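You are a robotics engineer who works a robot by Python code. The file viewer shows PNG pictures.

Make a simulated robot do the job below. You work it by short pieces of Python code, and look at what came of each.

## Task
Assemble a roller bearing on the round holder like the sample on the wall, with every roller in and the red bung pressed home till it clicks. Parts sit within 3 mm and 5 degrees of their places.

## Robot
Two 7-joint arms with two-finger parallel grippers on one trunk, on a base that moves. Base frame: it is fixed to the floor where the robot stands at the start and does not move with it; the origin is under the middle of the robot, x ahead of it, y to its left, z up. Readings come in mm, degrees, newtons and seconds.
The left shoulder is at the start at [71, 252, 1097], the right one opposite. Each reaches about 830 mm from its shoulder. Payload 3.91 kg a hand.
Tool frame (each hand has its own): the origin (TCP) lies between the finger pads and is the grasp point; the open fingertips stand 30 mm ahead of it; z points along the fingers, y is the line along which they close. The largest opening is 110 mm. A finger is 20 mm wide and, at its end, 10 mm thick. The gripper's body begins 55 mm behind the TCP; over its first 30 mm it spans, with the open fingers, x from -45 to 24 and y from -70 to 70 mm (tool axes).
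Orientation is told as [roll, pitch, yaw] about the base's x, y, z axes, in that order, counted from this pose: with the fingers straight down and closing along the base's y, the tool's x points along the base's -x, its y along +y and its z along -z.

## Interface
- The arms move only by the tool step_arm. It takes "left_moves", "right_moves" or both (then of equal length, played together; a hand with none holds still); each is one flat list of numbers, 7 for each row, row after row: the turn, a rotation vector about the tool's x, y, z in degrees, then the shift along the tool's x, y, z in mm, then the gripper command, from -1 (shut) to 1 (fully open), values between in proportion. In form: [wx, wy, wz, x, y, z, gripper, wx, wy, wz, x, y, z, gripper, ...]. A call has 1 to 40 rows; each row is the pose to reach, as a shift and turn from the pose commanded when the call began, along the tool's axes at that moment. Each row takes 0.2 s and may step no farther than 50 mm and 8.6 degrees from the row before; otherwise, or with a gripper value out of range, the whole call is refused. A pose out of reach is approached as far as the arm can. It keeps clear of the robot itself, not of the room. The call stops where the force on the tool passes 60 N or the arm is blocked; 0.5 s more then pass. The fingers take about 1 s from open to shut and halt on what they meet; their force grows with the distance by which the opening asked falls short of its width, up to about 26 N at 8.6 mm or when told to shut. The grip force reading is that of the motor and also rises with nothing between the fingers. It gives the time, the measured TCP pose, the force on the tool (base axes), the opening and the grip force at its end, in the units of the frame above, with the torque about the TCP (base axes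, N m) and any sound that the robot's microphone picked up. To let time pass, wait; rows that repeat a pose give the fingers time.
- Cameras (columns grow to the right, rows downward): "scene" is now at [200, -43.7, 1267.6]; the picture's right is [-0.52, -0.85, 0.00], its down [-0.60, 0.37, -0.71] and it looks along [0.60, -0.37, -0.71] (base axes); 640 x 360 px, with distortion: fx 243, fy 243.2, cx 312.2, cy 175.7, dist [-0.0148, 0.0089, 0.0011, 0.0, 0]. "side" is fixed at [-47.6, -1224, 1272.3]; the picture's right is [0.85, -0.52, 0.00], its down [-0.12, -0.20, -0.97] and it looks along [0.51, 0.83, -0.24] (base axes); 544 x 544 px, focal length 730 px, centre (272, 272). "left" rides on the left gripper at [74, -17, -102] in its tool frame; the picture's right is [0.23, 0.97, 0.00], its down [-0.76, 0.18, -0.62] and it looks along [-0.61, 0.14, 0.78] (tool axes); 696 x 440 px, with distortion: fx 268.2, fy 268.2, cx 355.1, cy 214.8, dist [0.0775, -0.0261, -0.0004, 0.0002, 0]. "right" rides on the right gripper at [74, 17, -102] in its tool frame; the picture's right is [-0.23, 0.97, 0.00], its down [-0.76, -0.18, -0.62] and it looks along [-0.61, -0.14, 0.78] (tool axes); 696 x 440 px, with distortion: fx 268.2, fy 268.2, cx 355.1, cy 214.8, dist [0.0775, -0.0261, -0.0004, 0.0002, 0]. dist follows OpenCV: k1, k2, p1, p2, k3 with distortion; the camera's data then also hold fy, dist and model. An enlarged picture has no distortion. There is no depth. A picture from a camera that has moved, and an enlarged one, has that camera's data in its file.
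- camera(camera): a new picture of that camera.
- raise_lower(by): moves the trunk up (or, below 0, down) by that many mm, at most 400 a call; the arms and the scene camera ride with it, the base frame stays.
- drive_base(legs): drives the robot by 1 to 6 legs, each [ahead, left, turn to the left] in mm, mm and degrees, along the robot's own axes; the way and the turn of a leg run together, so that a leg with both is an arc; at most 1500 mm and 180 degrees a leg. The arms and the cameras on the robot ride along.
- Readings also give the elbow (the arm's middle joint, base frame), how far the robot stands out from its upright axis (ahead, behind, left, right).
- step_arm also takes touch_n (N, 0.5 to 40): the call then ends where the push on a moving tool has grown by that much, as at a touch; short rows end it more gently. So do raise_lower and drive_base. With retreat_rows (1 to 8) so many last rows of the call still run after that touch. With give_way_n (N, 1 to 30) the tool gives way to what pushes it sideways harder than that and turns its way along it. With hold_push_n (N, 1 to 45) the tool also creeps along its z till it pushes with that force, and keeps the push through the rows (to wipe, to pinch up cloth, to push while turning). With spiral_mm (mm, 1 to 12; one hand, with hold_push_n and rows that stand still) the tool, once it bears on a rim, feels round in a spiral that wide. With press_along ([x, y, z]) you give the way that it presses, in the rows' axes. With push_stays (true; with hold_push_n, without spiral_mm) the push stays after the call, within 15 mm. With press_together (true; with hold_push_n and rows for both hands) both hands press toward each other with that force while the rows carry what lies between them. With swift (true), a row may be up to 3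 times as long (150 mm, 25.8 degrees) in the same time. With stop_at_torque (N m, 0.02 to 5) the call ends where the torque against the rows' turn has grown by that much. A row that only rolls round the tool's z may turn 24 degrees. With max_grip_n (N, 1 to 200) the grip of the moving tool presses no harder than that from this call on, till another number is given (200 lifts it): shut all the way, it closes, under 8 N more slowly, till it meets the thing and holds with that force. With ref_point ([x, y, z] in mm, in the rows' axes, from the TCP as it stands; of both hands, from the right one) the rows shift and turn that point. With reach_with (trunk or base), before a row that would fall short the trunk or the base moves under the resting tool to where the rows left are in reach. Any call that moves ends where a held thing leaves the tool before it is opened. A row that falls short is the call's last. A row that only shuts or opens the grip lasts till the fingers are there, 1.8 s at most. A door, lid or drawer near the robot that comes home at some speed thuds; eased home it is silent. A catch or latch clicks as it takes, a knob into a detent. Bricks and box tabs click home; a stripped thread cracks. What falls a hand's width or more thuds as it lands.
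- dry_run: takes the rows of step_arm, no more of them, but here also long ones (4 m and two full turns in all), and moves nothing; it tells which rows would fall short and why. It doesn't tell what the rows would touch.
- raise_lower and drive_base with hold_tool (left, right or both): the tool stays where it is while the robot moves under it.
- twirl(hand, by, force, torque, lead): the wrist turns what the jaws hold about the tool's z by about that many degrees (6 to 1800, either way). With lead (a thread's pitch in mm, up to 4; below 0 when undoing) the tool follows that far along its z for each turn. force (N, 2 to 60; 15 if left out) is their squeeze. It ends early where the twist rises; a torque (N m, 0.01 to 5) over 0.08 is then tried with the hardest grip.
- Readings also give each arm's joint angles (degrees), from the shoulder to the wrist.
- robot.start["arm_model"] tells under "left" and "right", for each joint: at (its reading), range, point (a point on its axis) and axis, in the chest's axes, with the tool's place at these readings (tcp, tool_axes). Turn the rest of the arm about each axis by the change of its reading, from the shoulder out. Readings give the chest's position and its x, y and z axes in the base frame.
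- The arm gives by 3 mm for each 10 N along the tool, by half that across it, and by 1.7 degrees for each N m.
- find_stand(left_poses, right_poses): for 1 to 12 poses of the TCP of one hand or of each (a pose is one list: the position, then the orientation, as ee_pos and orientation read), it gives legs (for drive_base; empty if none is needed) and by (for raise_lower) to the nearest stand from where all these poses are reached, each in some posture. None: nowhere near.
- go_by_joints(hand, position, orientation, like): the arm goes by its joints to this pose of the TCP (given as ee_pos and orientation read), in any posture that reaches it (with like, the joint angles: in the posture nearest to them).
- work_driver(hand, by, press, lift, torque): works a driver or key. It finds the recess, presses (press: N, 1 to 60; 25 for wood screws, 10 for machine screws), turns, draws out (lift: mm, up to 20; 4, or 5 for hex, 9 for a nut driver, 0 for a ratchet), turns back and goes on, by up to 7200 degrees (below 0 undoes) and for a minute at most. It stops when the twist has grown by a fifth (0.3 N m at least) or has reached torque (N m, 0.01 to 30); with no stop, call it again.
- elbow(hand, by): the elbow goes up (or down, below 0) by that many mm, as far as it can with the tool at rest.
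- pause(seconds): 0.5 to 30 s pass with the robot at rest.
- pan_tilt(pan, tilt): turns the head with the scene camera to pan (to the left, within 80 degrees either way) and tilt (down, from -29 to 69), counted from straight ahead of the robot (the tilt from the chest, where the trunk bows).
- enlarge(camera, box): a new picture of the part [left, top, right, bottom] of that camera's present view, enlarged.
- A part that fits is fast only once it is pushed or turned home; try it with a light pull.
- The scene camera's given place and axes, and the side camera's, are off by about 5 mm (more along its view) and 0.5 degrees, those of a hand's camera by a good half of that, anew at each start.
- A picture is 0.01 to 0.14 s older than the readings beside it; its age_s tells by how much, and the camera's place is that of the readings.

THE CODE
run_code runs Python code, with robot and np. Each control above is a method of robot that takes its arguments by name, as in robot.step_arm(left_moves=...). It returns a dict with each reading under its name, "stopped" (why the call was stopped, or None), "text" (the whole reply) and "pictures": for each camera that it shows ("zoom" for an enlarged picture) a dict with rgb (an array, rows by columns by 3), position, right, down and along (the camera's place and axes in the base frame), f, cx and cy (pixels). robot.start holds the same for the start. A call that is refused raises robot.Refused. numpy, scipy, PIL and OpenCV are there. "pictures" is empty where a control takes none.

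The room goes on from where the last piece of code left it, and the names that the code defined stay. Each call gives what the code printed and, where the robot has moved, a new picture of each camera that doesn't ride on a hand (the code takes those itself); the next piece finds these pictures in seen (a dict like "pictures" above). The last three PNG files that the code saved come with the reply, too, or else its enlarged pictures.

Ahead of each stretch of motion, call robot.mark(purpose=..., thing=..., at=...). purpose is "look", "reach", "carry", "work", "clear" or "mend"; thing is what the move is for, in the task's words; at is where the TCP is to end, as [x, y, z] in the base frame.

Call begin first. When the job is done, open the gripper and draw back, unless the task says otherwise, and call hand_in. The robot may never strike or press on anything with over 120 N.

Request:
begin()

```text
The code runs in /workdir/runs/start0.
time_s: 0.0
left_ee_pos: [431.0, -31.8, 1085.8]
left_orientation: [-0.1, 0.0, 0.1]
left_wrist_force: [-0.6, 0.0, -0.8]
left_ft_torque: [-0.03, -0.06, 0.02]
left_gripper_width: 109.8
left_finger_force: 0.0
left_joint angles: [128.2, 4.7, -68.5, 91.1, -80.7, 111.7, -90.2]
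left_elbow: [396.7, 254.2, 1155.8]
right_ee_pos: [311.4, -388.8, 1145.9]
right_orientation: [0.0, -0.1, 0.0]
right_wrist_force: [0.7, 0.2, -0.3]
right_ft_torque: [-0.01, -0.01, 0.02]
right_gripper_width: 110.0
right_finger_force: 0.0
right_joint angles: [40.1, 110.8, 25.2, 121.7, -52.2, 106.5, -139.7]
right_elbow: [74.2, -561.5, 1229.9]
trunk travel left (down, up): [-361.0, 153.0]
robot x, y, heading: [0.5, -2.1, 0.1]
stands out: [486.0, 303.0, 320.0, 637.0]
chest position: [55.3, -0.7, 1107.7]
chest axes: [[0.8662, 0.0, -0.4996], [0.0, 1.0, 0.0], [0.4996, 0.0, 0.8662]]
head pan, tilt: [-31.4, 45.0]
at 0 s; pictures: scene, side
```

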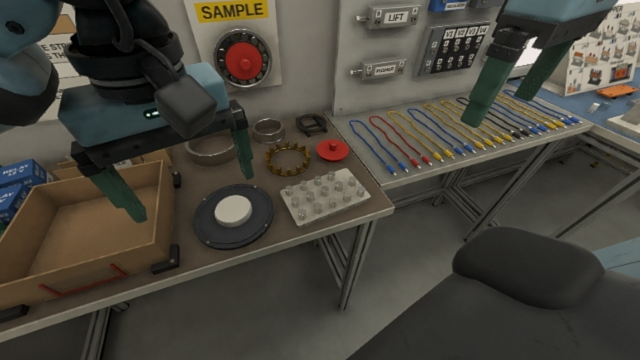

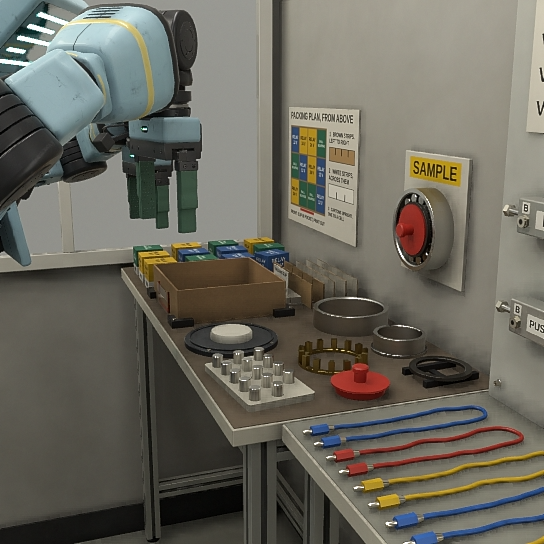

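```python
from PIL import Image
import cv2
def save(p,name):
    Image.fromarray(p['rgb']).save(name)
r=robot.enlarge(camera='scene',box=[170,100,390,260]); z1=r['pictures']['zoom']; save(z1,'a.png')
r=robot.enlarge(camera='scene',box=[195,15,295,95]); z2=r['pictures']['zoom']; save(z2,'b.png')
r=robot.enlarge(camera='side',box=[280,270,490,420]); z3=r['pictures']['zoom']; save(z3,'c.png')
print(r['text']); print({k:v for k,v in z1.items() if k!='rgb'}, z1['rgb'].shape)
print(robot.start.keys()); print(robot.start['arm_model'])
```

```text
2.59 times; it has an f, cx and cy of its own
{'position': array([ 200. ,  -43.7, 1267.6]), 'right': array([-0.5214, -0.8533,  0.    ]), 'down': array([-0.6037,  0.3689, -0.7067]), 'along': array([ 0.6031, -0.3685, -0.7075]), 'f': 542.1, 'cx': 392.4, 'cy': 169.9, 'age_s': 0.082} (358, 640, 3)
dict_keys(['stopped', 'text', 'time_s', 'left_ee_pos', 'left_orientation', 'left_wrist_force', 'left_ft_torque', 'left_gripper_width', 'left_finger_force', 'left_joint angles', 'left_elbow', 'right_ee_pos', 'right_orientation', 'right_wrist_force', 'right_ft_torque', 'right_gripper_width', 'right_finger_force', 'right_joint angles', 'right_elbow', 'trunk travel left (down, up)', 'robot x, y, heading', 'stands out', 'chest position', 'chest axes', 'head pan, tilt', 'pictures', 'arm_model'])
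{'left': {'at': [128.2, 4.69, -68.51, 91.1, -80.72, 111.75, -90.15], 'range': [[-66.0, 170.0], [-23.0, 147.0], [-147.0, 147.0], [2.0, 144.0], [-164.0, 164.0], [-115.0, 115.0], [-172.0, 172.0]], 'point': [[20.0, 182.0, 0.0], [20.0, 252.0, 0.0], [98.2, 260.2, 61.5], [275.7, 251.4, 215.2], [281.2, 162.0, 265.6], [243.2, -32.0, 333.1], [270.7, -32.0, 285.5]], 'axis': [[0.0, -1.0, 0.0], [-0.6184, 0.0, 0.7858], [-0.7832, -0.0817, -0.6163], [0.5989, -0.3652, -0.7127], [0.1818, 0.9287, -0.3231], [0.8663, 0.0042, 0.4995], [-0.4996, 0.0002, 0.8663]], 'slides': [False, False, False, False, False, False, False], 'tcp': [338.1, -32.1, 168.5], 'tool_axes': [[-0.8663, -0.0015, -0.4996], [-0.0012, 1.0, -0.0009], [0.4996, -0.0002, -0.8663]]}, 'right': {'at': [40.12, 110.84, 25.19, 121.7, -52.23, 106.55, -139.74], 'range': [[-66.0, 170.0], [-23.0, 147.0], [-147.0, 147.0], [2.0, 144.0], [-164.0, 164.0], [-115.0, 115.0], [-172.0, 172.0]], 'point': [[20.0, -182.0, 0.0], [20.0, -252.0, 0.0], [-2.9, -345.3, 27.2], [-43.2, -558.5, 117.2], [6.1, -519.0, 198.2], [108.7, -389.5, 326.1], [136.2, -389.5, 278.5]], 'axis': [[0.0, -1.0, 0.0], [-0.7647, 0.0, -0.6443], [-0.2292, -0.9346, 0.272], [-0.8704, 0.3219, 0.3724], [0.4911, 0.6199, 0.612], [-0.56, 0.7628, -0.3233], [0.4998, -0.0002, -0.8662]], 'slides': [False, False, False, False, False, False, False], 'tcp': [203.6, -389.6, 161.5], 'tool_axes': [[-0.8662, -0.0005, -0.4998], [-0.0003, 1.0, -0.0005], [0.4998, -0.0002, -0.8662]]}}
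at 0 s; pictures: a.png, b.png, c.png
```

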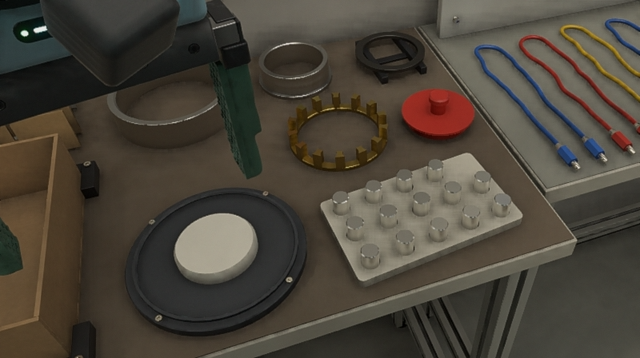

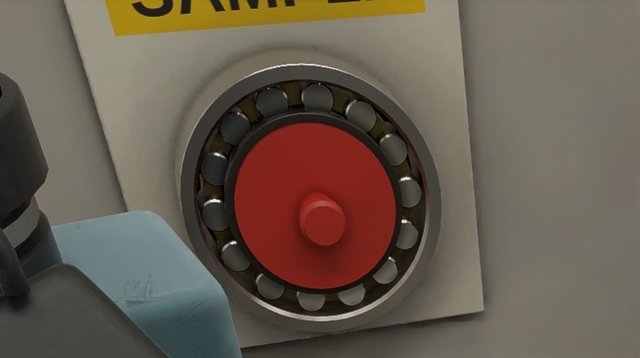

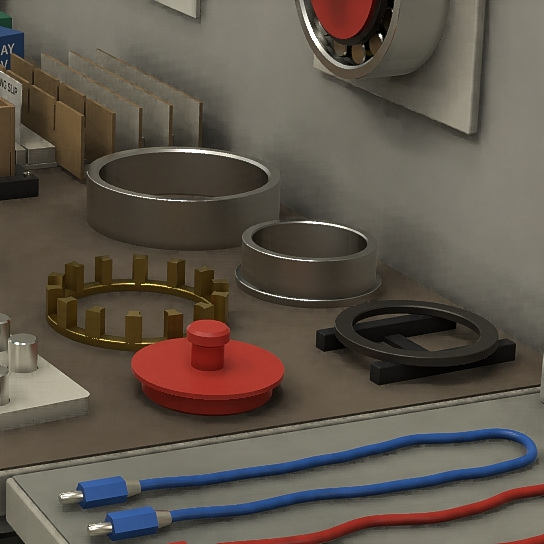

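```python
def zoom(cam,box,name=None):
    r=robot.enlarge(camera=cam,box=box); z=r['pictures']['zoom']
    if name: save(z,name)
    return z
zs1=zoom('side',[385,180,475,280],'a.png')
zs2=zoom('side',[175,300,325,420],'b.png')
zs3=zoom('side',[360,310,490,400],'c.png')
```

```text
at 0 s; pictures: a.png, b.png, c.png
```

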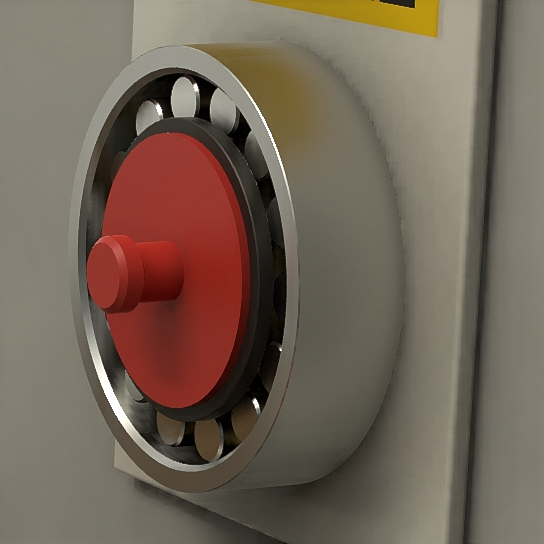

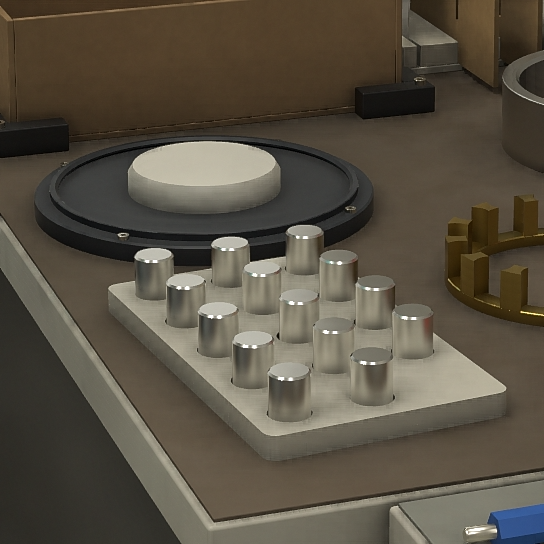

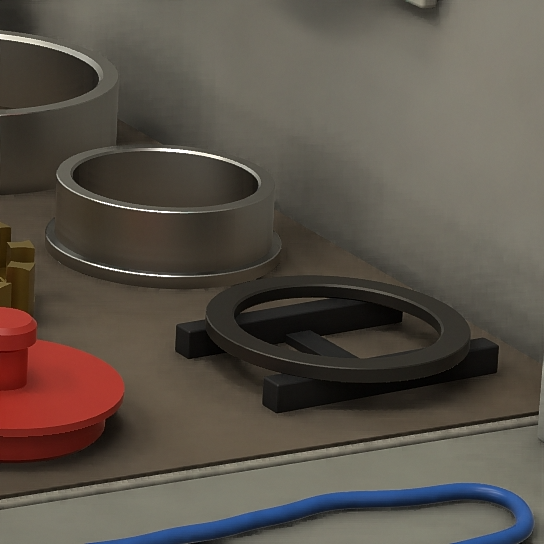

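```python
L0=robot.camera(camera='left')['pictures']['left']; save(L0,'a.png')
R0=robot.camera(camera='right')['pictures']['right']; save(R0,'b.png')
print({k:v for k,v in L0.items() if k!='rgb'})
print({k:v for k,v in robot.start['pictures']['scene'].items() if k!='rgb'})
```

```text
{'position': array([ 356.7,  -49.4, 1186.3]), 'right': array([-0.23  ,  0.9732,  0.001 ]), 'down': array([0.7612, 0.1793, 0.6232]), 'along': array([ 0.6063,  0.1441, -0.782 ]), 'f': 268.2, 'cx': 355.1, 'cy': 214.8, 'fy': 268.2, 'dist': array([ 0.0775, -0.0261, -0.0004,  0.0002,  0.    ]), 'model': 'radial', 'age_s': 0.086}
{'position': array([ 200. ,  -43.7, 1267.6]), 'right': array([-0.5214, -0.8533,  0.    ]), 'down': array([-0.6037,  0.3689, -0.7067]), 'along': array([ 0.6031, -0.3685, -0.7075]), 'f': 243.0, 'cx': 312.2, 'cy': 175.7, 'fy': 243.2, 'dist': array([-0.0148,  0.0089,  0.0011,  0.    ,  0.    ]), 'model': 'radial', 'age_s': 0.082}
at 0 s; pictures: a.png, b.png
```

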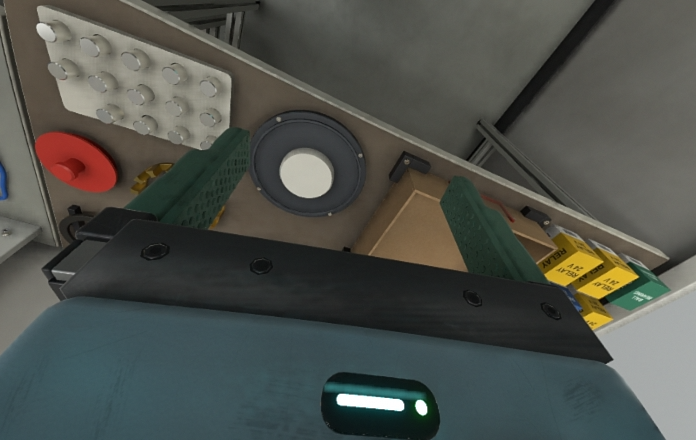

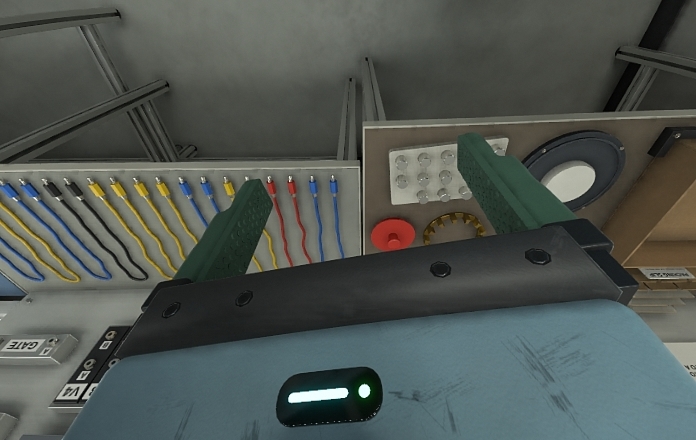

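```python
def ray(p,uv):
    uv=np.array(uv,float).reshape(-1,2)
    K=np.array([[p['f'],0,p['cx']],[0,p.get('fy',p['f']),p['cy']],[0,0,1]])
    if 'dist' in p:
        n=cv2.undistortPointsIter(uv.reshape(-1,1,2),K,np.array(p['dist'],float),None,None,(3,50,1e-9)).reshape(-1,2)
    else:
        n=(uv-[p['cx'],p['cy']])/[p['f'],p.get('fy',p['f'])]
    d=n[:,:1]*p['right']+n[:,1:]*p['down']+p['along']
    return d/np.linalg.norm(d,axis=1,keepdims=True)
def proj(p,X):
    X=np.array(X,float).reshape(-1,3)-p['position']
    c=np.stack([X@p['right'],X@p['down'],X@p['along']],1)
    x=c[:,0]/c[:,2]; y=c[:,1]/c[:,2]
    if 'dist' in p:
        k1,k2,p1,p2,k3=p['dist']; r2=x*x+y*y; s=1+k1*r2+k2*r2**2+k3*r2**3
        x,y=x*s+2*p1*x*y+p2*(r2+2*x*x), y*s+p1*(r2+2*y*y)+2*p2*x*y
    return np.stack([x*p['f']+p['cx'],y*p.get('fy',p['f'])+p['cy']],1)
def onz(p,uv,z):
    d=ray(p,uv); t=(z-p['position'][2])/d[:,2]
    return p['position']+d*t[:,None]
def tri(obs):
    A=np.zeros((3,3));b=np.zeros(3)
    for p,uv in obs:
        d=ray(p,uv)[0]; M=np.eye(3)-np.outer(d,d); A+=M; b+=M@p['position']
    X=np.linalg.solve(A,b)
    res=[np.linalg.norm(np.cross(X-p['position'],ray(p,uv)[0])) for p,uv in obs]
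    return X,np.round(res,1)
np.set_printoptions(precision=2,suppress=True,linewidth=160)
zl1=zoom('left',[235,95,385,225],'a.png')
zl2=zoom('left',[20,0,260,200],'b.png')
zr1=zoom('right',[360,120,640,260],'c.png')
```

```text
at 0 s; pictures: a.png, b.png, c.png
```

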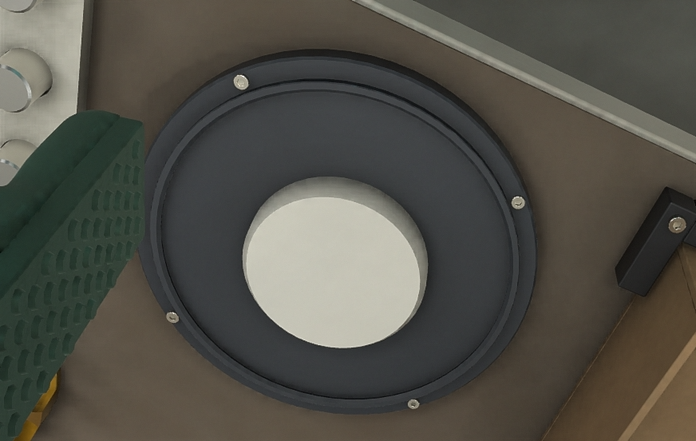

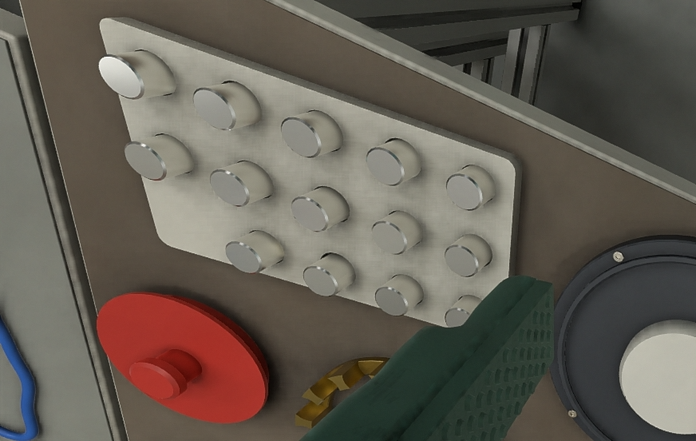

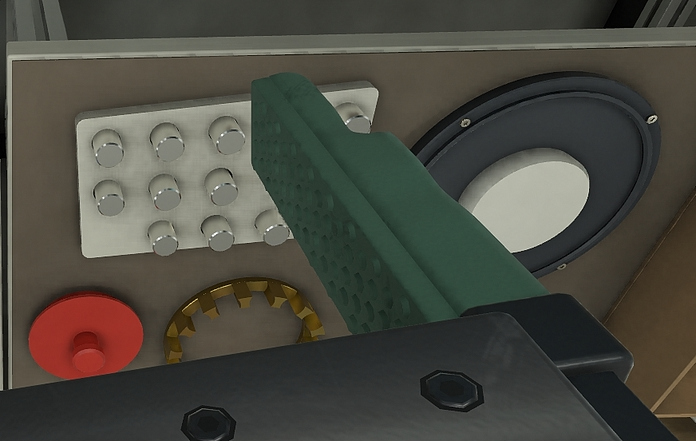

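```python
zc1=zoom('scene',[180,178,290,255],'a.png')
zc2=zoom('scene',[272,162,380,230],'b.png')
zc3=zoom('scene',[245,108,355,180],'c.png')
```

```text
at 0 s; pictures: a.png, b.png, c.png
```

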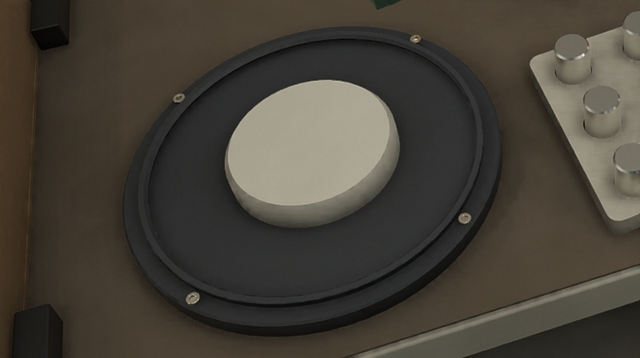

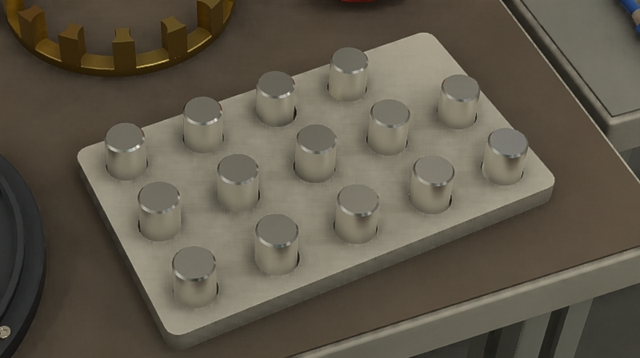

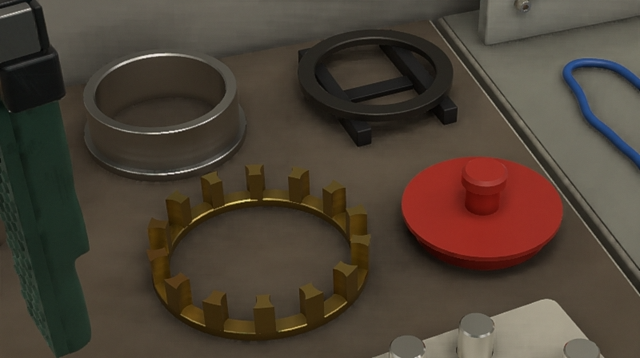

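```python
obs={}
obs['A']=[(zc1,(179,98)),(zl1,(413,404)),(zr1,(562,267))]
obs['B']=[(zc1,(415,39)),(zl1,(173,317)),(zs2,(350,209))]
obs['C']=[(zc1,(464,218)),(zl1,(240,82)),(zr1,(466,122)),(zs2,(123,236))]
obs['D']=[(zc1,(192,298)),(zl1,(517,202)),(zr1,(652,119)),(zs2,(64,164))]
sc=[(194,262),(277,229),(357,200),(433,170),(507,142),(159,196),(238,168),(316,138),(389,113),(460,87),(125,137),(203,110),(276,85),(349,60)]
lf=[(465,191),(384,165),(299,137),(211,107),(120,77),(463,258),(390,236),(311,213),(229,187),(143,160),None,(392,298),(321,277),(243,256)]
sd=[(153,256),(186,280),(218,309),(252,339),(289,372),(230,244),(262,268),(298,296),(334,325),(371,356),(304,232),(338,257),(375,283),(412,311)]
rt=[None,None,(230,141),(170,149),(109,155),None,None,(222,194),(166,199),(109,205),None,(275,234),(220,240),(164,245)]
for i in range(14):
    obs['r%d'%i]=[(p,u[i]) for p,u in ((zc2,sc),(zl2,lf),(zs2,sd),(zr1,rt)) if u[i] is not None]
for k,o in obs.items(): print(k,*tri(o))
```

```text
A [648.95 -21.32 821.69] [4.3 4.  2.1]
B [ 616.33 -138.08  829.67] [4.1 3.8 0.7]
C [ 501.04 -115.6   829.24] [4.6 2.8 3.  1.4]
D [525.44   1.1  828.98] [5.  3.  3.9 2.2]
r0 [ 477.43 -190.57  847.84] [2.8 2.6 0.7]
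r1 [ 473.99 -228.35  848.65] [3.2 2.8 1.3]
r2 [ 470.54 -267.75  847.5 ] [4.8 2.4 1.5 3. ]
r3 [ 466.7  -305.11  847.75] [4.6 2.6 1.  3. ]
r4 [ 462.92 -342.99  847.08] [4.3 2.2 1.1 2.9]
r5 [ 514.89 -195.13  847.66] [2.9 2.7 1.3]
r6 [ 511.07 -231.84  848.04] [3.1 2.7 1.5]
r7 [ 508.8  -272.43  846.95] [4.5 1.8 2.  4.1]
r8 [ 504.47 -309.46  846.98] [4.9 2.3 1.6 3.4]
r9 [ 500.26 -346.94  847.18] [4.9 2.3 1.4 3.4]
r10 [ 554.64 -196.44  846.14] [1.3 1.3]
r11 [ 549.64 -238.26  846.82] [4.5 2.5 1.7 3.5]
r12 [ 546.17 -275.35  846.6 ] [4.7 2.8 1.8 3.6]
r13 [ 541.86 -313.47  847.09] [4.9 2.3 1.6 3.5]
at 0 s; pictures: none, as the robot has not moved
```

```python
from scipy.optimize import least_squares
from scipy.spatial.transform import Rotation as Rot
for p,c in ((zc1,'scene'),(zc2,'scene'),(zc3,'scene'),(z1,'scene'),(z2,'scene'),(z3,'side'),(zs1,'side'),(zs2,'side'),(zs3,'side'),(zl1,'left'),(zl2,'left'),(L0,'left'),(R0,'right'),(zr1,'right')): p['cam']=c
cams=['scene','side','left','right']
def corr(p,d):
    q=dict(p); R=Rot.from_rotvec(np.radians(d[3:])).as_matrix()
    q['position']=p['position']+d[:3]
    for k in('right','down','along'): q[k]=R@p[k]
    return q
keys=list(obs)
X0=np.array([tri(obs[k])[0] for k in keys])
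def resid(v):
    D=v[:24].reshape(4,6); X=v[24:].reshape(-1,3); out=[]
    for i,c in enumerate(cams):
        s=1 if i<2 else .55
        out+=list(D[i,:3]/(4*s))+list(D[i,3:]/(.4*s))
    for k,x in zip(keys,X):
        for p,uv in obs[k]:
            out+=list((proj(corr(p,D[cams.index(p['cam'])]),x)[0]-uv)/1.0)
    return np.array(out)
s=least_squares(resid,np.r_[np.zeros(24),X0.ravel()],loss='soft_l1')
D0=s.x[:24].reshape(4,6); XB=dict(zip(keys,s.x[24:].reshape(-1,3)))
print(D0); print(np.std(s.fun[24:]))
for k in keys: print(k,XB[k])
r=robot.camera(camera='left'); print(r['text']); print([k for k in r])
```

```text
[[ 0.75 -2.52  0.53 -0.17 -0.12 -0.38]
 [-1.35  0.14 -0.47 -0.07  0.1  -0.2 ]
 [ 0.68  0.29  0.44  0.03  0.01  0.16]
 [-0.5   0.32 -0.46 -0.02  0.02  0.12]]
0.6617174085448682
A [644.26 -24.45 827.46]
B [ 619.02 -141.31  827.53]
C [ 502.14 -117.47  827.93]
D [526.73  -0.44 827.58]
r0 [ 479.3  -194.05  845.83]
r1 [ 475.65 -231.98  846.74]
r2 [ 471.31 -269.87  846.52]
r3 [ 467.27 -307.41  846.68]
r4 [ 463.43 -345.34  846.09]
r5 [ 517.06 -198.81  845.8 ]
r6 [ 512.96 -235.63  846.24]
r7 [ 509.59 -274.34  846.16]
r8 [ 505.25 -311.62  846.04]
r9 [ 500.91 -349.19  846.24]
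r10 [ 555.11 -202.76  845.82]
r11 [ 550.78 -240.37  845.79]
r12 [ 547.34 -277.51  845.61]
r13 [ 542.74 -315.63  846.11]
taken
['stopped', 'text', 'taken', 'pictures']
at 0 s; pictures: none, as the robot has not moved
```

```python
CD={c:D0[i] for i,c in enumerate(cams)}
def zoomc(cam,box,name=None):
    z=zoom(cam,box,name); z['cam']=cam
    return corr(z,CD[cam]) if cam in('scene','side') else z
so=zoomc('side',[305,270,400,365],'a.png')
si=zoomc('side',[355,300,445,390],'b.png')
co=zoomc('scene',[175,112,290,178],'c.png')
```

```text
at 0 s; pictures: a.png, b.png, c.png
```

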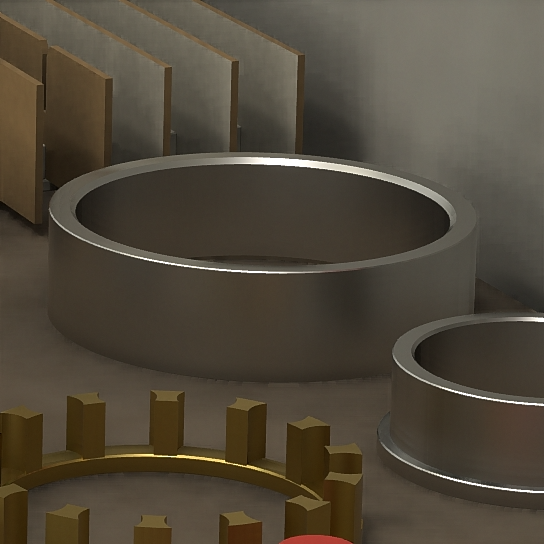

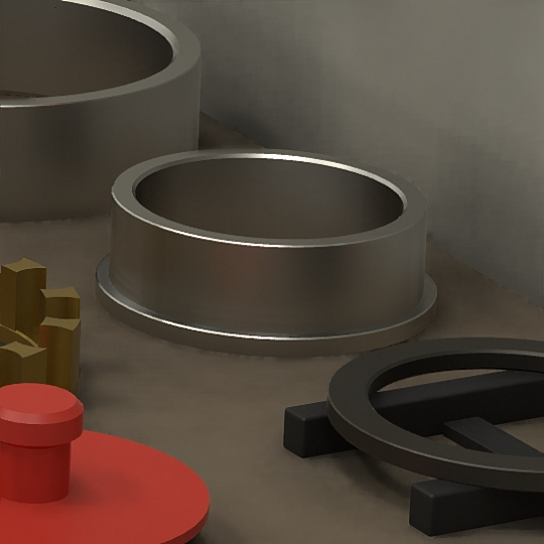

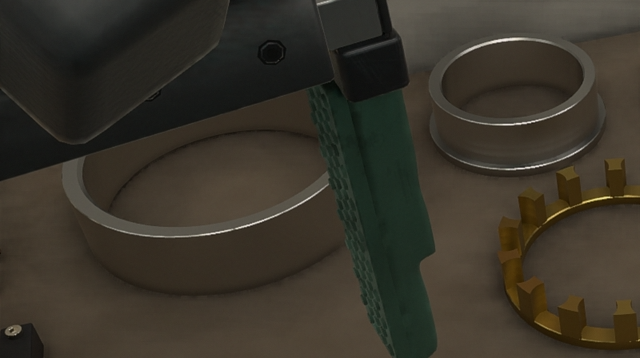

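```python
sg=zoomc('side',[290,315,380,405],'a.png')
sb=zoomc('side',[315,335,405,425],'b.png')
sh=zoomc('side',[182,290,282,390],'c.png')
```

```text
at 0 s; pictures: a.png, b.png, c.png
```

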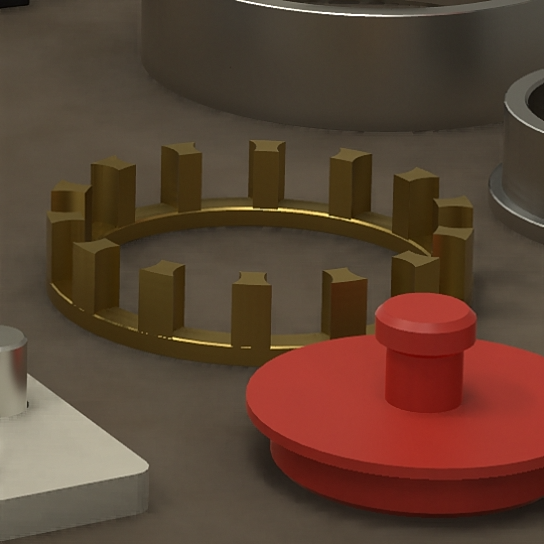

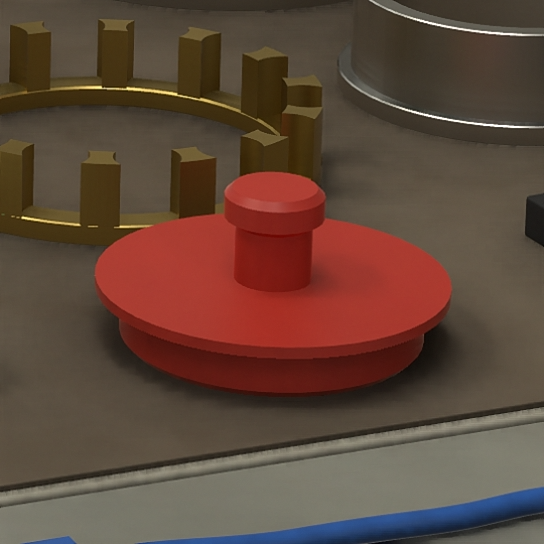

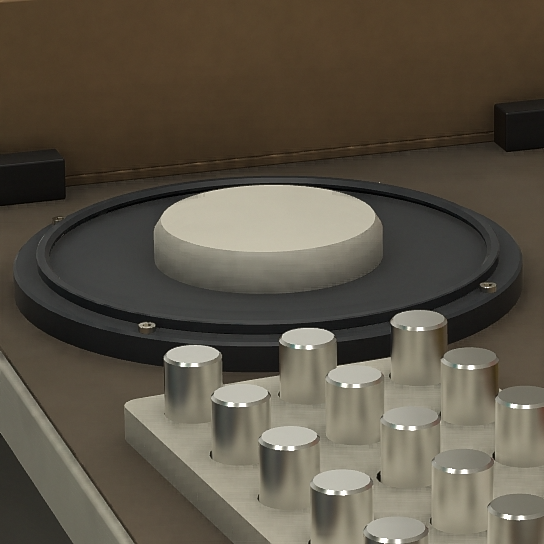

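```python
TH=np.linspace(0,2*np.pi,1441)
def circ(c,r,z,th=TH): return np.stack([c[0]+r*np.cos(th),c[1]+r*np.sin(th),np.full(len(th),z)],1)
def cdist(p,pts,c,r,z):
    P=proj(p,circ(c,r,z)); pts=np.array(pts,float).reshape(-1,2)
    d=np.linalg.norm(P[None,:-1]-pts[:,None],axis=2); i=d.argmin(1)
    t=P[i+1]-P[i]; t/=np.linalg.norm(t,axis=1,keepdims=True)
    e=pts-P[i]
    return e[:,0]*t[:,1]-e[:,1]*t[:,0]
def fitmulti(circles,c0):
    # circles: list of (name,r0,z0,[(pic,pts)],fixr,fixz)
    v0=list(c0)
    for n,r,z,o in circles: v0+=[r,z]
    v0=np.array(v0,float)
    def f(v):
        out=[]
        for j,(n,r,z,o) in enumerate(circles):
            for p,pts in o: out+=list(cdist(p,pts,v[:2],v[2+2*j],v[3+2*j]))
        return np.r_[out,(v-v0)*0.01]
    s=least_squares(f,v0)
    print('centre',s.x[:2],'rms',np.std(s.fun).round(2))
    for j,c in enumerate(circles): print('  ',c[0],'r %.1f z %.1f'%tuple(s.x[2+2*j:4+2*j]))
    return s.x
C1,C2,C3=[corr(p,CD['scene']) for p in (zc1,zc2,zc3)]
S2,S3=[corr(p,CD['side']) for p in (zs2,zs3)]
Lz1,Lz2=[corr(p,CD['left']) for p in (zl1,zl2)]
Rz1=corr(zr1,CD['right'])
print('outer')
fitmulti([('top out',72,855,[(so,[(49,210),(477,217),(260,272),(150,260),(380,262),(260,153),(100,246)]),(co,[(63,175),(100,220),(180,236),(260,220),(320,193)])]),
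 ('top in',64,853,[(so,[(76,212),(450,220),(260,165),(150,176),(380,180)]),(co,[(83,175),(110,212),(180,226),(260,210)])]),
 ('bot out',72,818,[(so,[(49,315),(260,381),(150,369),(350,375)]),(co,[(130,283),(200,294),(280,277)])]),
 ('bot in',64,818,[(so,[(255,255),(200,258),(310,259)]),(co,[(112,205),(160,157),(250,130),(310,136)])])],(750,-130))
print('inner')
fitmulti([('top out',45,850,[(si,[(112,192),(428,201),(270,246),(270,149),(180,234),(360,238)]),(C3,[(84,100),(238,85),(165,132),(160,53),(110,124),(215,117)])]),
 ('top in',38,849,[(si,[(135,194),(404,205),(270,159)]),(C3,[(96,98),(226,90),(160,60)])]),
 ('flange top',49,824,[(si,[(96,280),(437,292),(270,338),(160,321),(370,329)]),(C3,[(84,135),(246,120),(165,174)])]),
 ('flange bot',49,818,[(si,[(270,355),(160,338),(370,345),(96,293)]),(C3,[(165,180)])])],(770,-270))
print('washer')
fitmulti([('top out',49,835,[(S3,[(206,316),(471,329),(340,370),(340,275)]),(C3,[(298,72),(454,68),(375,29),(378,111)])]),
 ('top in',39,835,[(S3,[(234,317),(443,327),(340,285),(340,358)]),(C3,[(315,72),(437,68),(375,38),(378,101)])]),
 ('bot out',49,830,[(S3,[(340,383),(206,328),(471,341)]),(C3,[(378,119)])])],(740,-390))
print('bung')
fitmulti([('disc top',44,832,[(sb,[(95,272),(452,286),(272,349),(160,330),(390,335),(180,218),(370,225)]),(C3,[(402,205),(563,208),(485,255),(440,164)]),(Lz2,[(97,322),(268,390),(225,423),(140,293)]),(Rz1,[(29,340),(144,335),(88,295)])]),
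 ('disc bot',44,829,[(sb,[(272,359),(95,281),(451,296)])]),
 ('plug bot',38,818,[(sb,[(272,393),(119,325),(424,339),(180,377),(360,382)]),(C3,[(485,269)])]),
 ('knob top',10.5,857,[(sb,[(233,188),(317,191),(275,172),(275,207)]),(C3,[(465,170),(505,170),(485,158),(485,182)]),(Rz1,[(73,361),(104,360),(89,348),(89,373)])]),
 ('knob bot',12.5,849,[(sb,[(224,213),(325,217),(275,235)])]),
 ('stem bot',9.5,832,[(sb,[(235,274),(311,277),(273,290)]),(C3,[(482,214),(466,203),(499,204)])]),
 ],(620,-365))
print('holder')
fitmulti([('boss top',35,843,[(sh,[(160,217),(376,219),(268,184),(268,252)]),(C1,[(228,158),(390,125),(330,80),(285,205)]),(Lz1,[(246,262),(420,282),(325,197),(340,348)])]),
 ('boss bot',37,826,[(sh,[(154,257),(383,259),(268,294)]),(C1,[(295,227),(399,145),(360,205)]),(Lz1,[(328,177),(428,262),(280,190),(390,198)])]),
 ('rim out top',76,830,[(sh,[(37,248),(499,250),(268,324),(268,177)]),(Lz1,[(315,80),(520,255),(350,405),(151,225)])]),
 ('rim in top',73,830,[(sh,[(47,248),(490,250),(268,319)]),(Lz1,[(315,89),(512,255),(350,398),(160,225)])]),
 ('plate top',83,826,[(sh,[(14,265),(522,262),(268,347)]),(Lz1,[(315,57),(537,255),(350,414)]),(C1,[(124,205),(502,140),(345,26),(270,325)])]),
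 ('plate bot',83,818,[(sh,[(14,290),(522,287),(250,372)]),(C1,[(270,336)]),(Lz1,[(315,48)])]),
 ],(573,-71))
print('cage')
fitmulti([('base bot',58,818,[(sg,[(48,285),(250,363),(150,350)]),(C3,[(262,341),(151,275),(370,262)])]),
('base top out',58,822,[(sg,[(250,347),(150,336),(75,305),(230,199),(310,200)]),(C3,[(245,333),(290,331),(235,192),(275,190)])]),
('base top in',50,822,[(sg,[(230,209),(310,211),(150,220),(380,226)]),(C3,[(235,201),(275,199),(245,319),(290,317),(195,217),(345,227)])])],(645,-255))
```

```text
outer
centre [ 830.05 -103.8 ] rms 1.59
   top out r 74.6 z 854.2
   top in r 65.0 z 851.9
   bot out r 74.7 z 816.0
   bot in r 67.3 z 816.3
inner
centre [ 814.68 -267.58] rms 1.29
   top out r 46.8 z 848.6
   top in r 40.0 z 847.0
   flange top r 51.2 z 821.8
   flange bot r 50.6 z 816.4
washer
centre [ 783.75 -405.62] rms 1.37
   top out r 51.1 z 833.9
   top in r 40.1 z 834.0
   bot out r 51.1 z 828.4
bung
centre [ 632.77 -383.16] rms 1.23
   disc top r 46.2 z 833.1
   disc bot r 46.0 z 830.0
   plug bot r 39.4 z 818.4
   knob top r -11.2 z 857.5
   knob bot r 13.0 z 850.0
   stem bot r -9.7 z 833.7
holder
centre [572.96 -71.04] rms 0.9
   boss top r 37.3 z 840.1
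   boss bot r 39.5 z 826.1
   rim out top r 80.2 z 829.3
   rim in top r 76.6 z 829.6
   plate top r 88.2 z 824.9
   plate bot r 88.2 z 816.0
cage
centre [ 672.1  -260.08] rms 0.91
   base bot r 61.9 z 817.0
   base top out r 61.7 z 821.3
   base top in r 52.5 z 821.4
at 0 s; pictures: none, as the robot has not moved
```

```python
Z2=corr(z2,CD['scene']); S1=corr(zs1,CD['side'])
print('sample knob',tri([(Z2,(323,224)),(S1,(103,274))]))
# cage posts tops in scene C3
pc=[(254,169),(299,173),(335,188),(358,212),(360,240),(345,268),(310,289),(263,300),(215,297),(177,281),(158,255),(158,226),(178,198),(212,178)]
ps=[(267,144),(350,153),(416,174),(454,202),(453,232),(415,258),(345,273),(251,277),(162,266),(96,245),(66,215),(71,186),(113,162),(181,147)]
for z in (834,836,838,840):
    a=onz(C3,pc,z); b=onz(sg,ps,z)
    print(z,a.mean(0),b.mean(0),np.linalg.norm(a-a.mean(0),axis=1).mean())
a=onz(C3,pc,837); d=a-a.mean(0); ang=np.degrees(np.arctan2(d[:,1],d[:,0])); print(ang, np.degrees(np.angle(np.exp(14j*np.radians(ang)).mean()))/14)
f1=zoomc('side',[115,140,215,240],'a.png')
f2=zoomc('scene',[430,0,640,135],'b.png')
f3=zoomc('scene',[212,28,276,92],'c.png')
for name,pos in dict(cage=[672,-317,855],inner=[815,-268,865],washer=[784,-406,860],outer=[830,-174,865],bung=[633,-383,870],r4=[463,-345,870],r0=[479,-194,870],hold=[573,-14,900]).items():
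    print(name,robot.find_stand(right_poses=[pos+[0,0,0]])['text'])
print(robot.find_stand(left_poses=[[830,-34,865,0,0,0]])['text'])
```

```text
sample knob (array([ 830.62, -237.49, 1032.1 ]), array([1.2, 1.2]))
834 [ 677.83 -262.89  834.  ] [ 681.33 -245.33  834.  ] 57.35730892967051
836 [ 675.63 -261.89  836.  ] [ 677.99 -249.8   836.  ] 57.09306912697912
838 [ 673.43 -260.89  838.  ] [ 674.66 -254.27  838.  ] 56.8288293242877
840 [ 671.23 -259.89  840.  ] [ 671.32 -258.74  840.  ] 56.56458952159629
[ -24.84  -51.9   -77.97 -104.01 -128.76 -153.67 -178.9   154.45  128.26  103.18   78.34   53.15   26.39    0.51] 0.30277727407867694
cage legs: [[75.0, 0.0, 0.0]]
by: -100.0
inner legs: [[225.0, 0.0, 0.0]]
by: -100.0
washer legs: [[225.0, 0.0, 0.0]]
by: 0.0
outer legs: [[300.0, 0.0, 0.0]]
by: 0.0
bung legs: [[75.0, 0.0, 0.0]]
by: 0.0
r4 legs: []
by: 0.0
r0 legs: []
by: 0.0
hold legs: [[0.0, 0.0, 15.0]]
by: 0.0
legs: [[300.0, -75.0, 0.0]]
by: 0.0
at 0 s; pictures: scene, side, a.png, b.png, c.png
```

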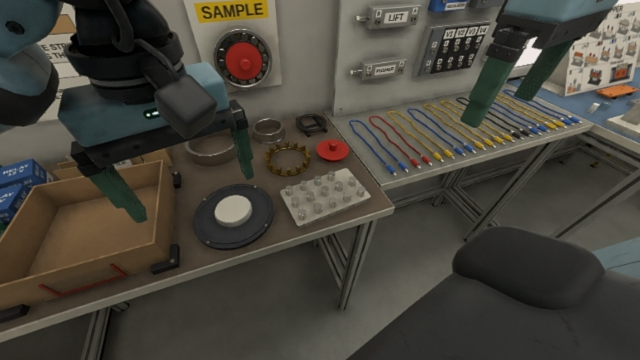

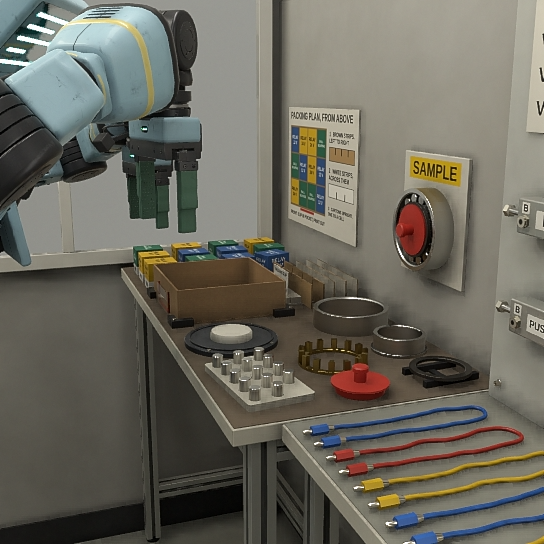

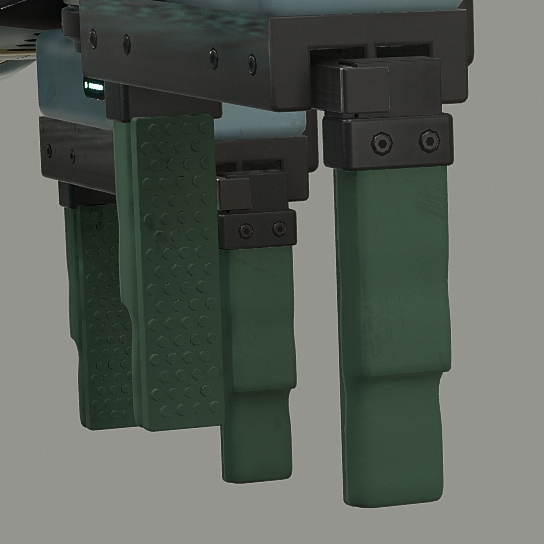

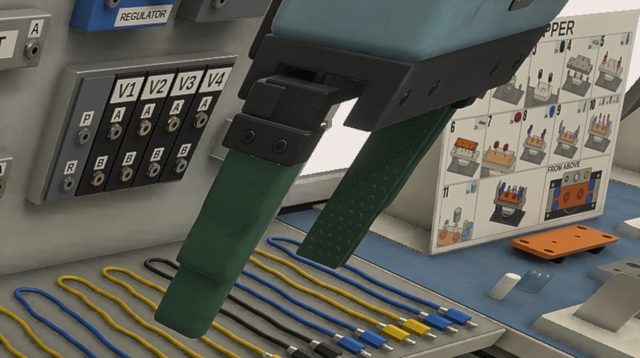

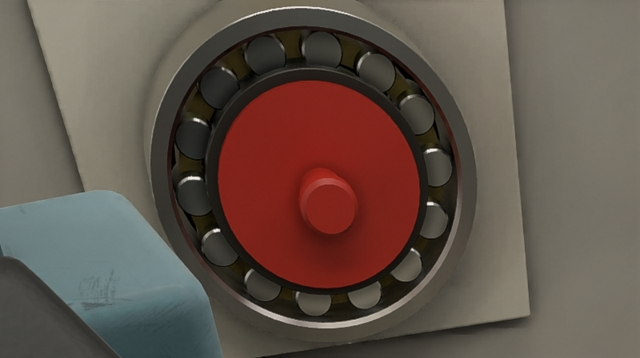

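```python
SC=corr(robot.start['pictures']['scene'],CD['scene'])
print('leg foot',onz(SC,[(342,308)],0),'table edge',onz(SC,[(393,208),(200,264),(0,328)],816))
print('wall foot',onz(SC,[(325,113),(260,120)],816))
print('carton top',tri([(SC,(162,160)),(corr(robot.start['pictures']['side'],CD['side']),(286,284))]),tri([(SC,(153,243)),(corr(robot.start['pictures']['side'],CD['side']),(178,292))]))
RB=np.diag([-1.,1,-1])
def Rof(o): return Rot.from_euler('xyz',o,degrees=True).as_matrix()@RB
def Oof(R): return Rot.from_matrix(R@RB.T).as_euler('xyz',degrees=True)
AM=robot.start['arm_model']
def fk(h,q,cp,ca):
    m=AM[h]; R=np.eye(3); t=np.zeros(3); pts=[]
    for i in range(7):
        p=np.array(m['point'][i]); a=np.array(m['axis'][i]); pts.append(R@p+t)
        Ri=Rot.from_rotvec(a/np.linalg.norm(a)*np.radians(q[i]-m['at'][i])).as_matrix()
        t=R@(p-Ri@p)+t; R=R@Ri
    C=np.array(ca).T
    return cp+C@(R@np.array(m['tcp'])+t), C@R@np.array(m['tool_axes']).T, np.array([cp+C@p for p in pts])
st=robot.start
P,R,pts=fk('right',st['right_joint angles'],np.array(st['chest position']),st['chest axes']); print(P,Oof(R),pts)
def row(p0,R0,p,R,g):
    return list(np.degrees(Rot.from_matrix(R0.T@R).as_rotvec()))+list(R0.T@(np.array(p,float)-p0))+[g]
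p0=np.array(st['right_ee_pos']); Rr0=Rof(st['right_orientation'])
for d in (100,150):
  for name,pos,o in [('cage',[672,-317,855],[0,0,0]),('cage',[615,-260,855],[0,0,90]),('inner',[808,-268,865],[0,-30,0]),('washer',[784,-406,858],[0,0,0]),('outer',[760,-104,865],[0,0,90]),('outer',[760,-104,865],[0,0,-90]),('r4',[463,-345,870],[0,0,0]),('r0',[479,-194,870],[0,0,0]),('hold',[600,-14,900],[0,0,0])]:
    pp=np.array(pos,float)-[d,0,0]
    print(d,name,o,robot.dry_run(right_moves=[float(v) for v in row(p0,Rr0,pp,Rof(o),1)])['text'])
```

```text
leg foot [[ 445.13 -368.06    0.  ]] table edge [[ 397.05 -390.51  816.  ]
 [ 495.32   26.01  816.  ]
 [ 556.82  324.05  816.  ]]
wall foot [[ 832.37 -492.51  816.  ]
 [ 911.53 -276.85  816.  ]]
carton top (array([761.03,  28.82, 883.29]), array([2.6, 2.6])) (array([532.23,  75.59, 885.72]), array([0., 0.]))
[ 312.44 -390.11 1145.74] [ 0.08 -0.02  0.01] [[  72.62 -182.7  1097.71]
 [  72.62 -252.7  1097.71]
 [  66.4  -346.02 1132.65]
 [  76.51 -559.29 1230.59]
 [ 159.69 -519.8  1276.14]
 [ 312.45 -390.32 1335.72]
 [ 312.49 -390.23 1280.75]]
100 cage [0, 0, 0] every row is in reach
100 cage [0, 0, 90] right hand would fall short: row 1 (row 1: joint 1, 7 at its end (1 is at the shoulder); short by 179.0 mm and 43.0 degrees; another posture of the arm reaches the last pose; with reach_with the robot looks for a place from which the rows are in reach)
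100 inner [0, -30, 0] every row is in reach
100 washer [0, 0, 0] right hand would fall short: row 1 (row 1: joint 2, 7 at its end (1 is at the shoulder); short by 24.0 mm and 0.0 degrees; another posture of the arm reaches the last pose; with reach_with the robot looks for a place from which the rows are in reach)
100 outer [0, 0, 90] right hand would fall short: row 1 (row 1: joint 7 at its end (1 is at the shoulder); short by 229.0 mm and 39.0 degrees; another posture of the arm reaches the last pose; with reach_with the robot looks for a place from which the rows are in reach)
100 outer [0, 0, -90] right hand would fall short: row 1 (row 1: joint 2 at its end (1 is at the shoulder); short by 140.0 mm and 23.0 degrees; another posture of the arm reaches the last pose; with reach_with the robot looks for a place from which the rows are in reach)
100 r4 [0, 0, 0] every row is in reach
100 r0 [0, 0, 0] every row is in reach
100 hold [0, 0, 0] right hand would fall short: row 1 (row 1: the arm would meet the other arm; short by 164.0 mm and 0.0 degrees; the last pose is in reach with the trunk moved by 50.0 mm; with reach_with the robot looks for a place from which the rows are in reach)
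150 cage [0, 0, 0] every row is in reach
150 cage [0, 0, 90] right hand would fall short: row 1 (row 1: joint 1, 7 at its end (1 is at the shoulder); short by 155.0 mm and 40.0 degrees; another posture of the arm reaches the last pose; with reach_with the robot looks for a place from which the rows are in reach)
150 inner [0, -30, 0] every row is in reach
150 washer [0, 0, 0] every row is in reach
150 outer [0, 0, 90] right hand would fall short: row 1 (row 1: joint 1, 7 at its end (1 is at the shoulder); short by 193.0 mm and 35.0 degrees; another posture of the arm reaches the last pose; with reach_with the robot looks for a place from which the rows are in reach)
150 outer [0, 0, -90] right hand would fall short: row 1 (row 1: joint 2 at its end (1 is at the shoulder); short by 102.0 mm and 18.0 degrees; another posture of the arm reaches the last pose; with reach_with the robot looks for a place from which the rows are in reach)
150 r4 [0, 0, 0] every row is in reach
150 r0 [0, 0, 0] every row is in reach
150 hold [0, 0, 0] right hand would fall short: row 1 (row 1: the arm would meet the other arm; short by 154.0 mm and 0.0 degrees; the last pose is in reach with the trunk moved by 50.0 mm; with reach_with the robot looks for a place from which the rows are in reach)
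at 0 s; pictures: scene, side
```

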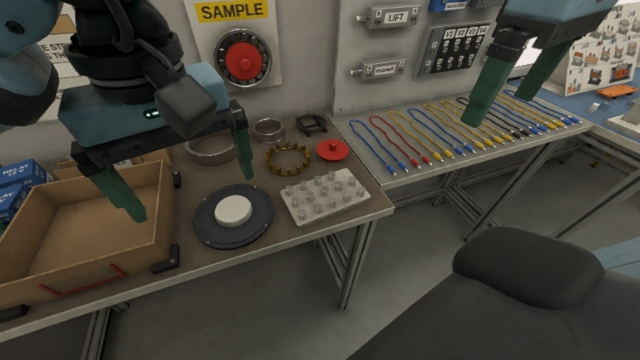

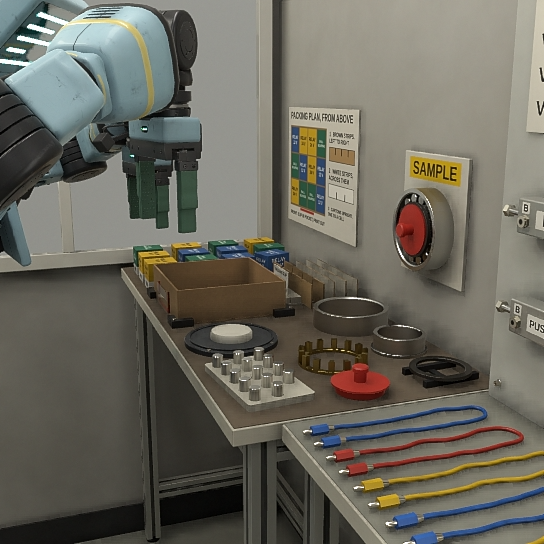

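```python
SD=corr(robot.start['pictures']['side'],CD['side'])
print('panel corner',tri([(C3,(485,45)),(SD,(490,391))]))
print('mat back corner',onz(C3,[(432,20),(250,50)],816.5), onz(S3,[(540,392),(300,222)],816.5))
CP0=np.array(st['chest position']); CA0=np.array(st['chest axes'])
def ik(h,P,R,q0,cp,ca=CA0,w=0.02):
    rg=np.array(AM[h]['range']); mid=rg.mean(1); half=(rg[:,1]-rg[:,0])/2
    def f(q):
        p,r,_=fk(h,q,cp,ca)
        return np.r_[p-P,3*np.degrees(Rot.from_matrix(r@R.T).as_rotvec()),((q-mid)/half)**3*1.0]
    s=least_squares(f,np.clip(q0,rg[:,0]+.1,rg[:,1]-.1),bounds=(rg[:,0],rg[:,1]),max_nfev=60)
    return s.x,np.linalg.norm(s.fun[:6]),fk(h,s.x,cp,ca)[2][3]
cp=CP0+[160,0,0]
for name,pos,o in [('cage',[672,-317,855],[0,0,0]),('cage',[628,-296,855],[0,0,-51]),('inner',[808,-268,865],[0,-30,-12]),('washer',[784,-406,858],[0,0,-12]),('outer',[760,-104,865],[0,0,-90]),('outer',[775,-148,865],[0,0,-51]),('r4',[463,-345,870],[0,0,-6]),('r0',[479,-194,870],[0,0,-6]),('r4',[463,-345,870],[0,0,-51]),('r0',[479,-194,870],[0,0,-51]),('hold',[600,-14,900],[0,0,-6]),('hold',[600,-14,900],[0,0,-51]),('hold',[516,-71,900],[0,0,-51]),('hold',[560,-71,875],[0,-30,-12])]:
    q,e,el=ik('right',np.array(pos,float),Rof(o),np.array([100,30,60,70,-60,90,-120.]),cp)
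    q2,e2,el2=ik('right',np.array(pos,float),Rof(o),np.array([100,30,-60,70,-60,90,-120.]),cp)
    print(name,o,q.round(),round(e,1),el.round(),'|',q2.round(),round(e2,1),el2.round())
```

```text
panel corner (array([ 794.35, -500.62,  819.91]), array([2.6, 2.6]))
mat back corner [[ 842.26 -488.59  816.5 ]
 [ 875.28 -358.24  816.5 ]] [[ 828.02 -470.23  816.5 ]
 [ 888.83 -275.53  816.5 ]]
cage [0, 0, 0] [  98.   56.  -70.  103. -102.   94. -135.] 0.1 [ 433. -511. 1029.] | [ 115.   57.  -93.  103.  -94.   84. -134.] 0.0 [ 438. -515. 1079.]
cage [0, 0, -51] [  95.   58.  -69.  114. -102.   95.  -77.] 0.0 [ 418. -521. 1024.] | [114.  60. -92. 114. -96.  85. -75.] 0.0 [ 424. -526. 1076.]
inner [0, -30, -12] [ 102.   42.  -76.   92. -129.   78. -118.] 0.0 [ 487. -456. 1023.] | [ 115.   43.  -95.   92. -122.   69. -112.] 0.0 [ 494. -459. 1074.]
washer [0, 0, -12] [ 109.   46.  -79.   64.  -98.   89. -150.] 0.0 [ 482. -471. 1055.] | [ 116.   46.  -93.   64.  -90.   84. -150.] 0.0 [ 484. -472. 1080.]
outer [0, 0, -90] [120.  19. -98.  73. -88.  83. -36.] 0.0 [ 557. -333. 1093.] | [120.  19. -98.  73. -88.  83. -36.] 0.0 [ 557. -333. 1093.]
outer [0, 0, -51] [116.  23. -91.  72. -93.  87. -81.] 0.1 [ 549. -357. 1074.] | [120.  23. -97.  72. -88.  83. -81.] 0.0 [ 550. -356. 1092.]
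r4 [0, 0, -6] [  11.  111.    1.  144.  -92.   63. -116.] 3.3 [ 299. -563. 1201.] | [  99.   88.  -78.  144.  -97.   85. -118.] 3.3 [ 273. -584. 1089.]
r0 [0, 0, -6] [118.  53. -97. 144. -98.  86. -83.] 0.0 [ 456. -501. 1086.] | [118.  53. -97. 144. -98.  86. -83.] 0.0 [ 456. -501. 1086.]
r4 [0, 0, -51] [ 11. 111.   1. 144. -92.  63. -71.] 3.3 [ 299. -564. 1200.] | [ 99.  88. -78. 144. -97.  85. -73.] 3.2 [ 273. -584. 1089.]
r0 [0, 0, -51] [118.  53. -97. 144. -98.  86. -38.] 0.0 [ 456. -501. 1086.] | [118.  53. -97. 144. -98.  86. -38.] 0.0 [ 456. -501. 1086.]
hold [0, 0, -6] [126.  16. -98. 105. -86.  82. -86.] 0.0 [ 559. -318. 1128.] | [126.  16. -98. 105. -86.  82. -86.] 0.0 [ 559. -318. 1128.]
hold [0, 0, -51] [126.  16. -98. 105. -86.  82. -41.] 0.0 [ 559. -318. 1128.] | [126.  16. -98. 105. -86.  82. -41.] 0.0 [ 559. -318. 1128.]
hold [0, 0, -51] [126.  27. -98. 128. -88.  83. -29.] 0.0 [ 542. -376. 1128.] | [126.  27. -98. 128. -88.  83. -29.] 0.0 [ 542. -376. 1128.]
hold [0, -30, -12] [ 128.   18. -109.  132. -119.   91.  -51.] 0.0 [ 555. -331. 1135.] | [ 131.   18. -111.  132. -119.   89.  -50.] 0.0 [ 555. -327. 1147.]
at 0 s; pictures: none, as the robot has not moved
```

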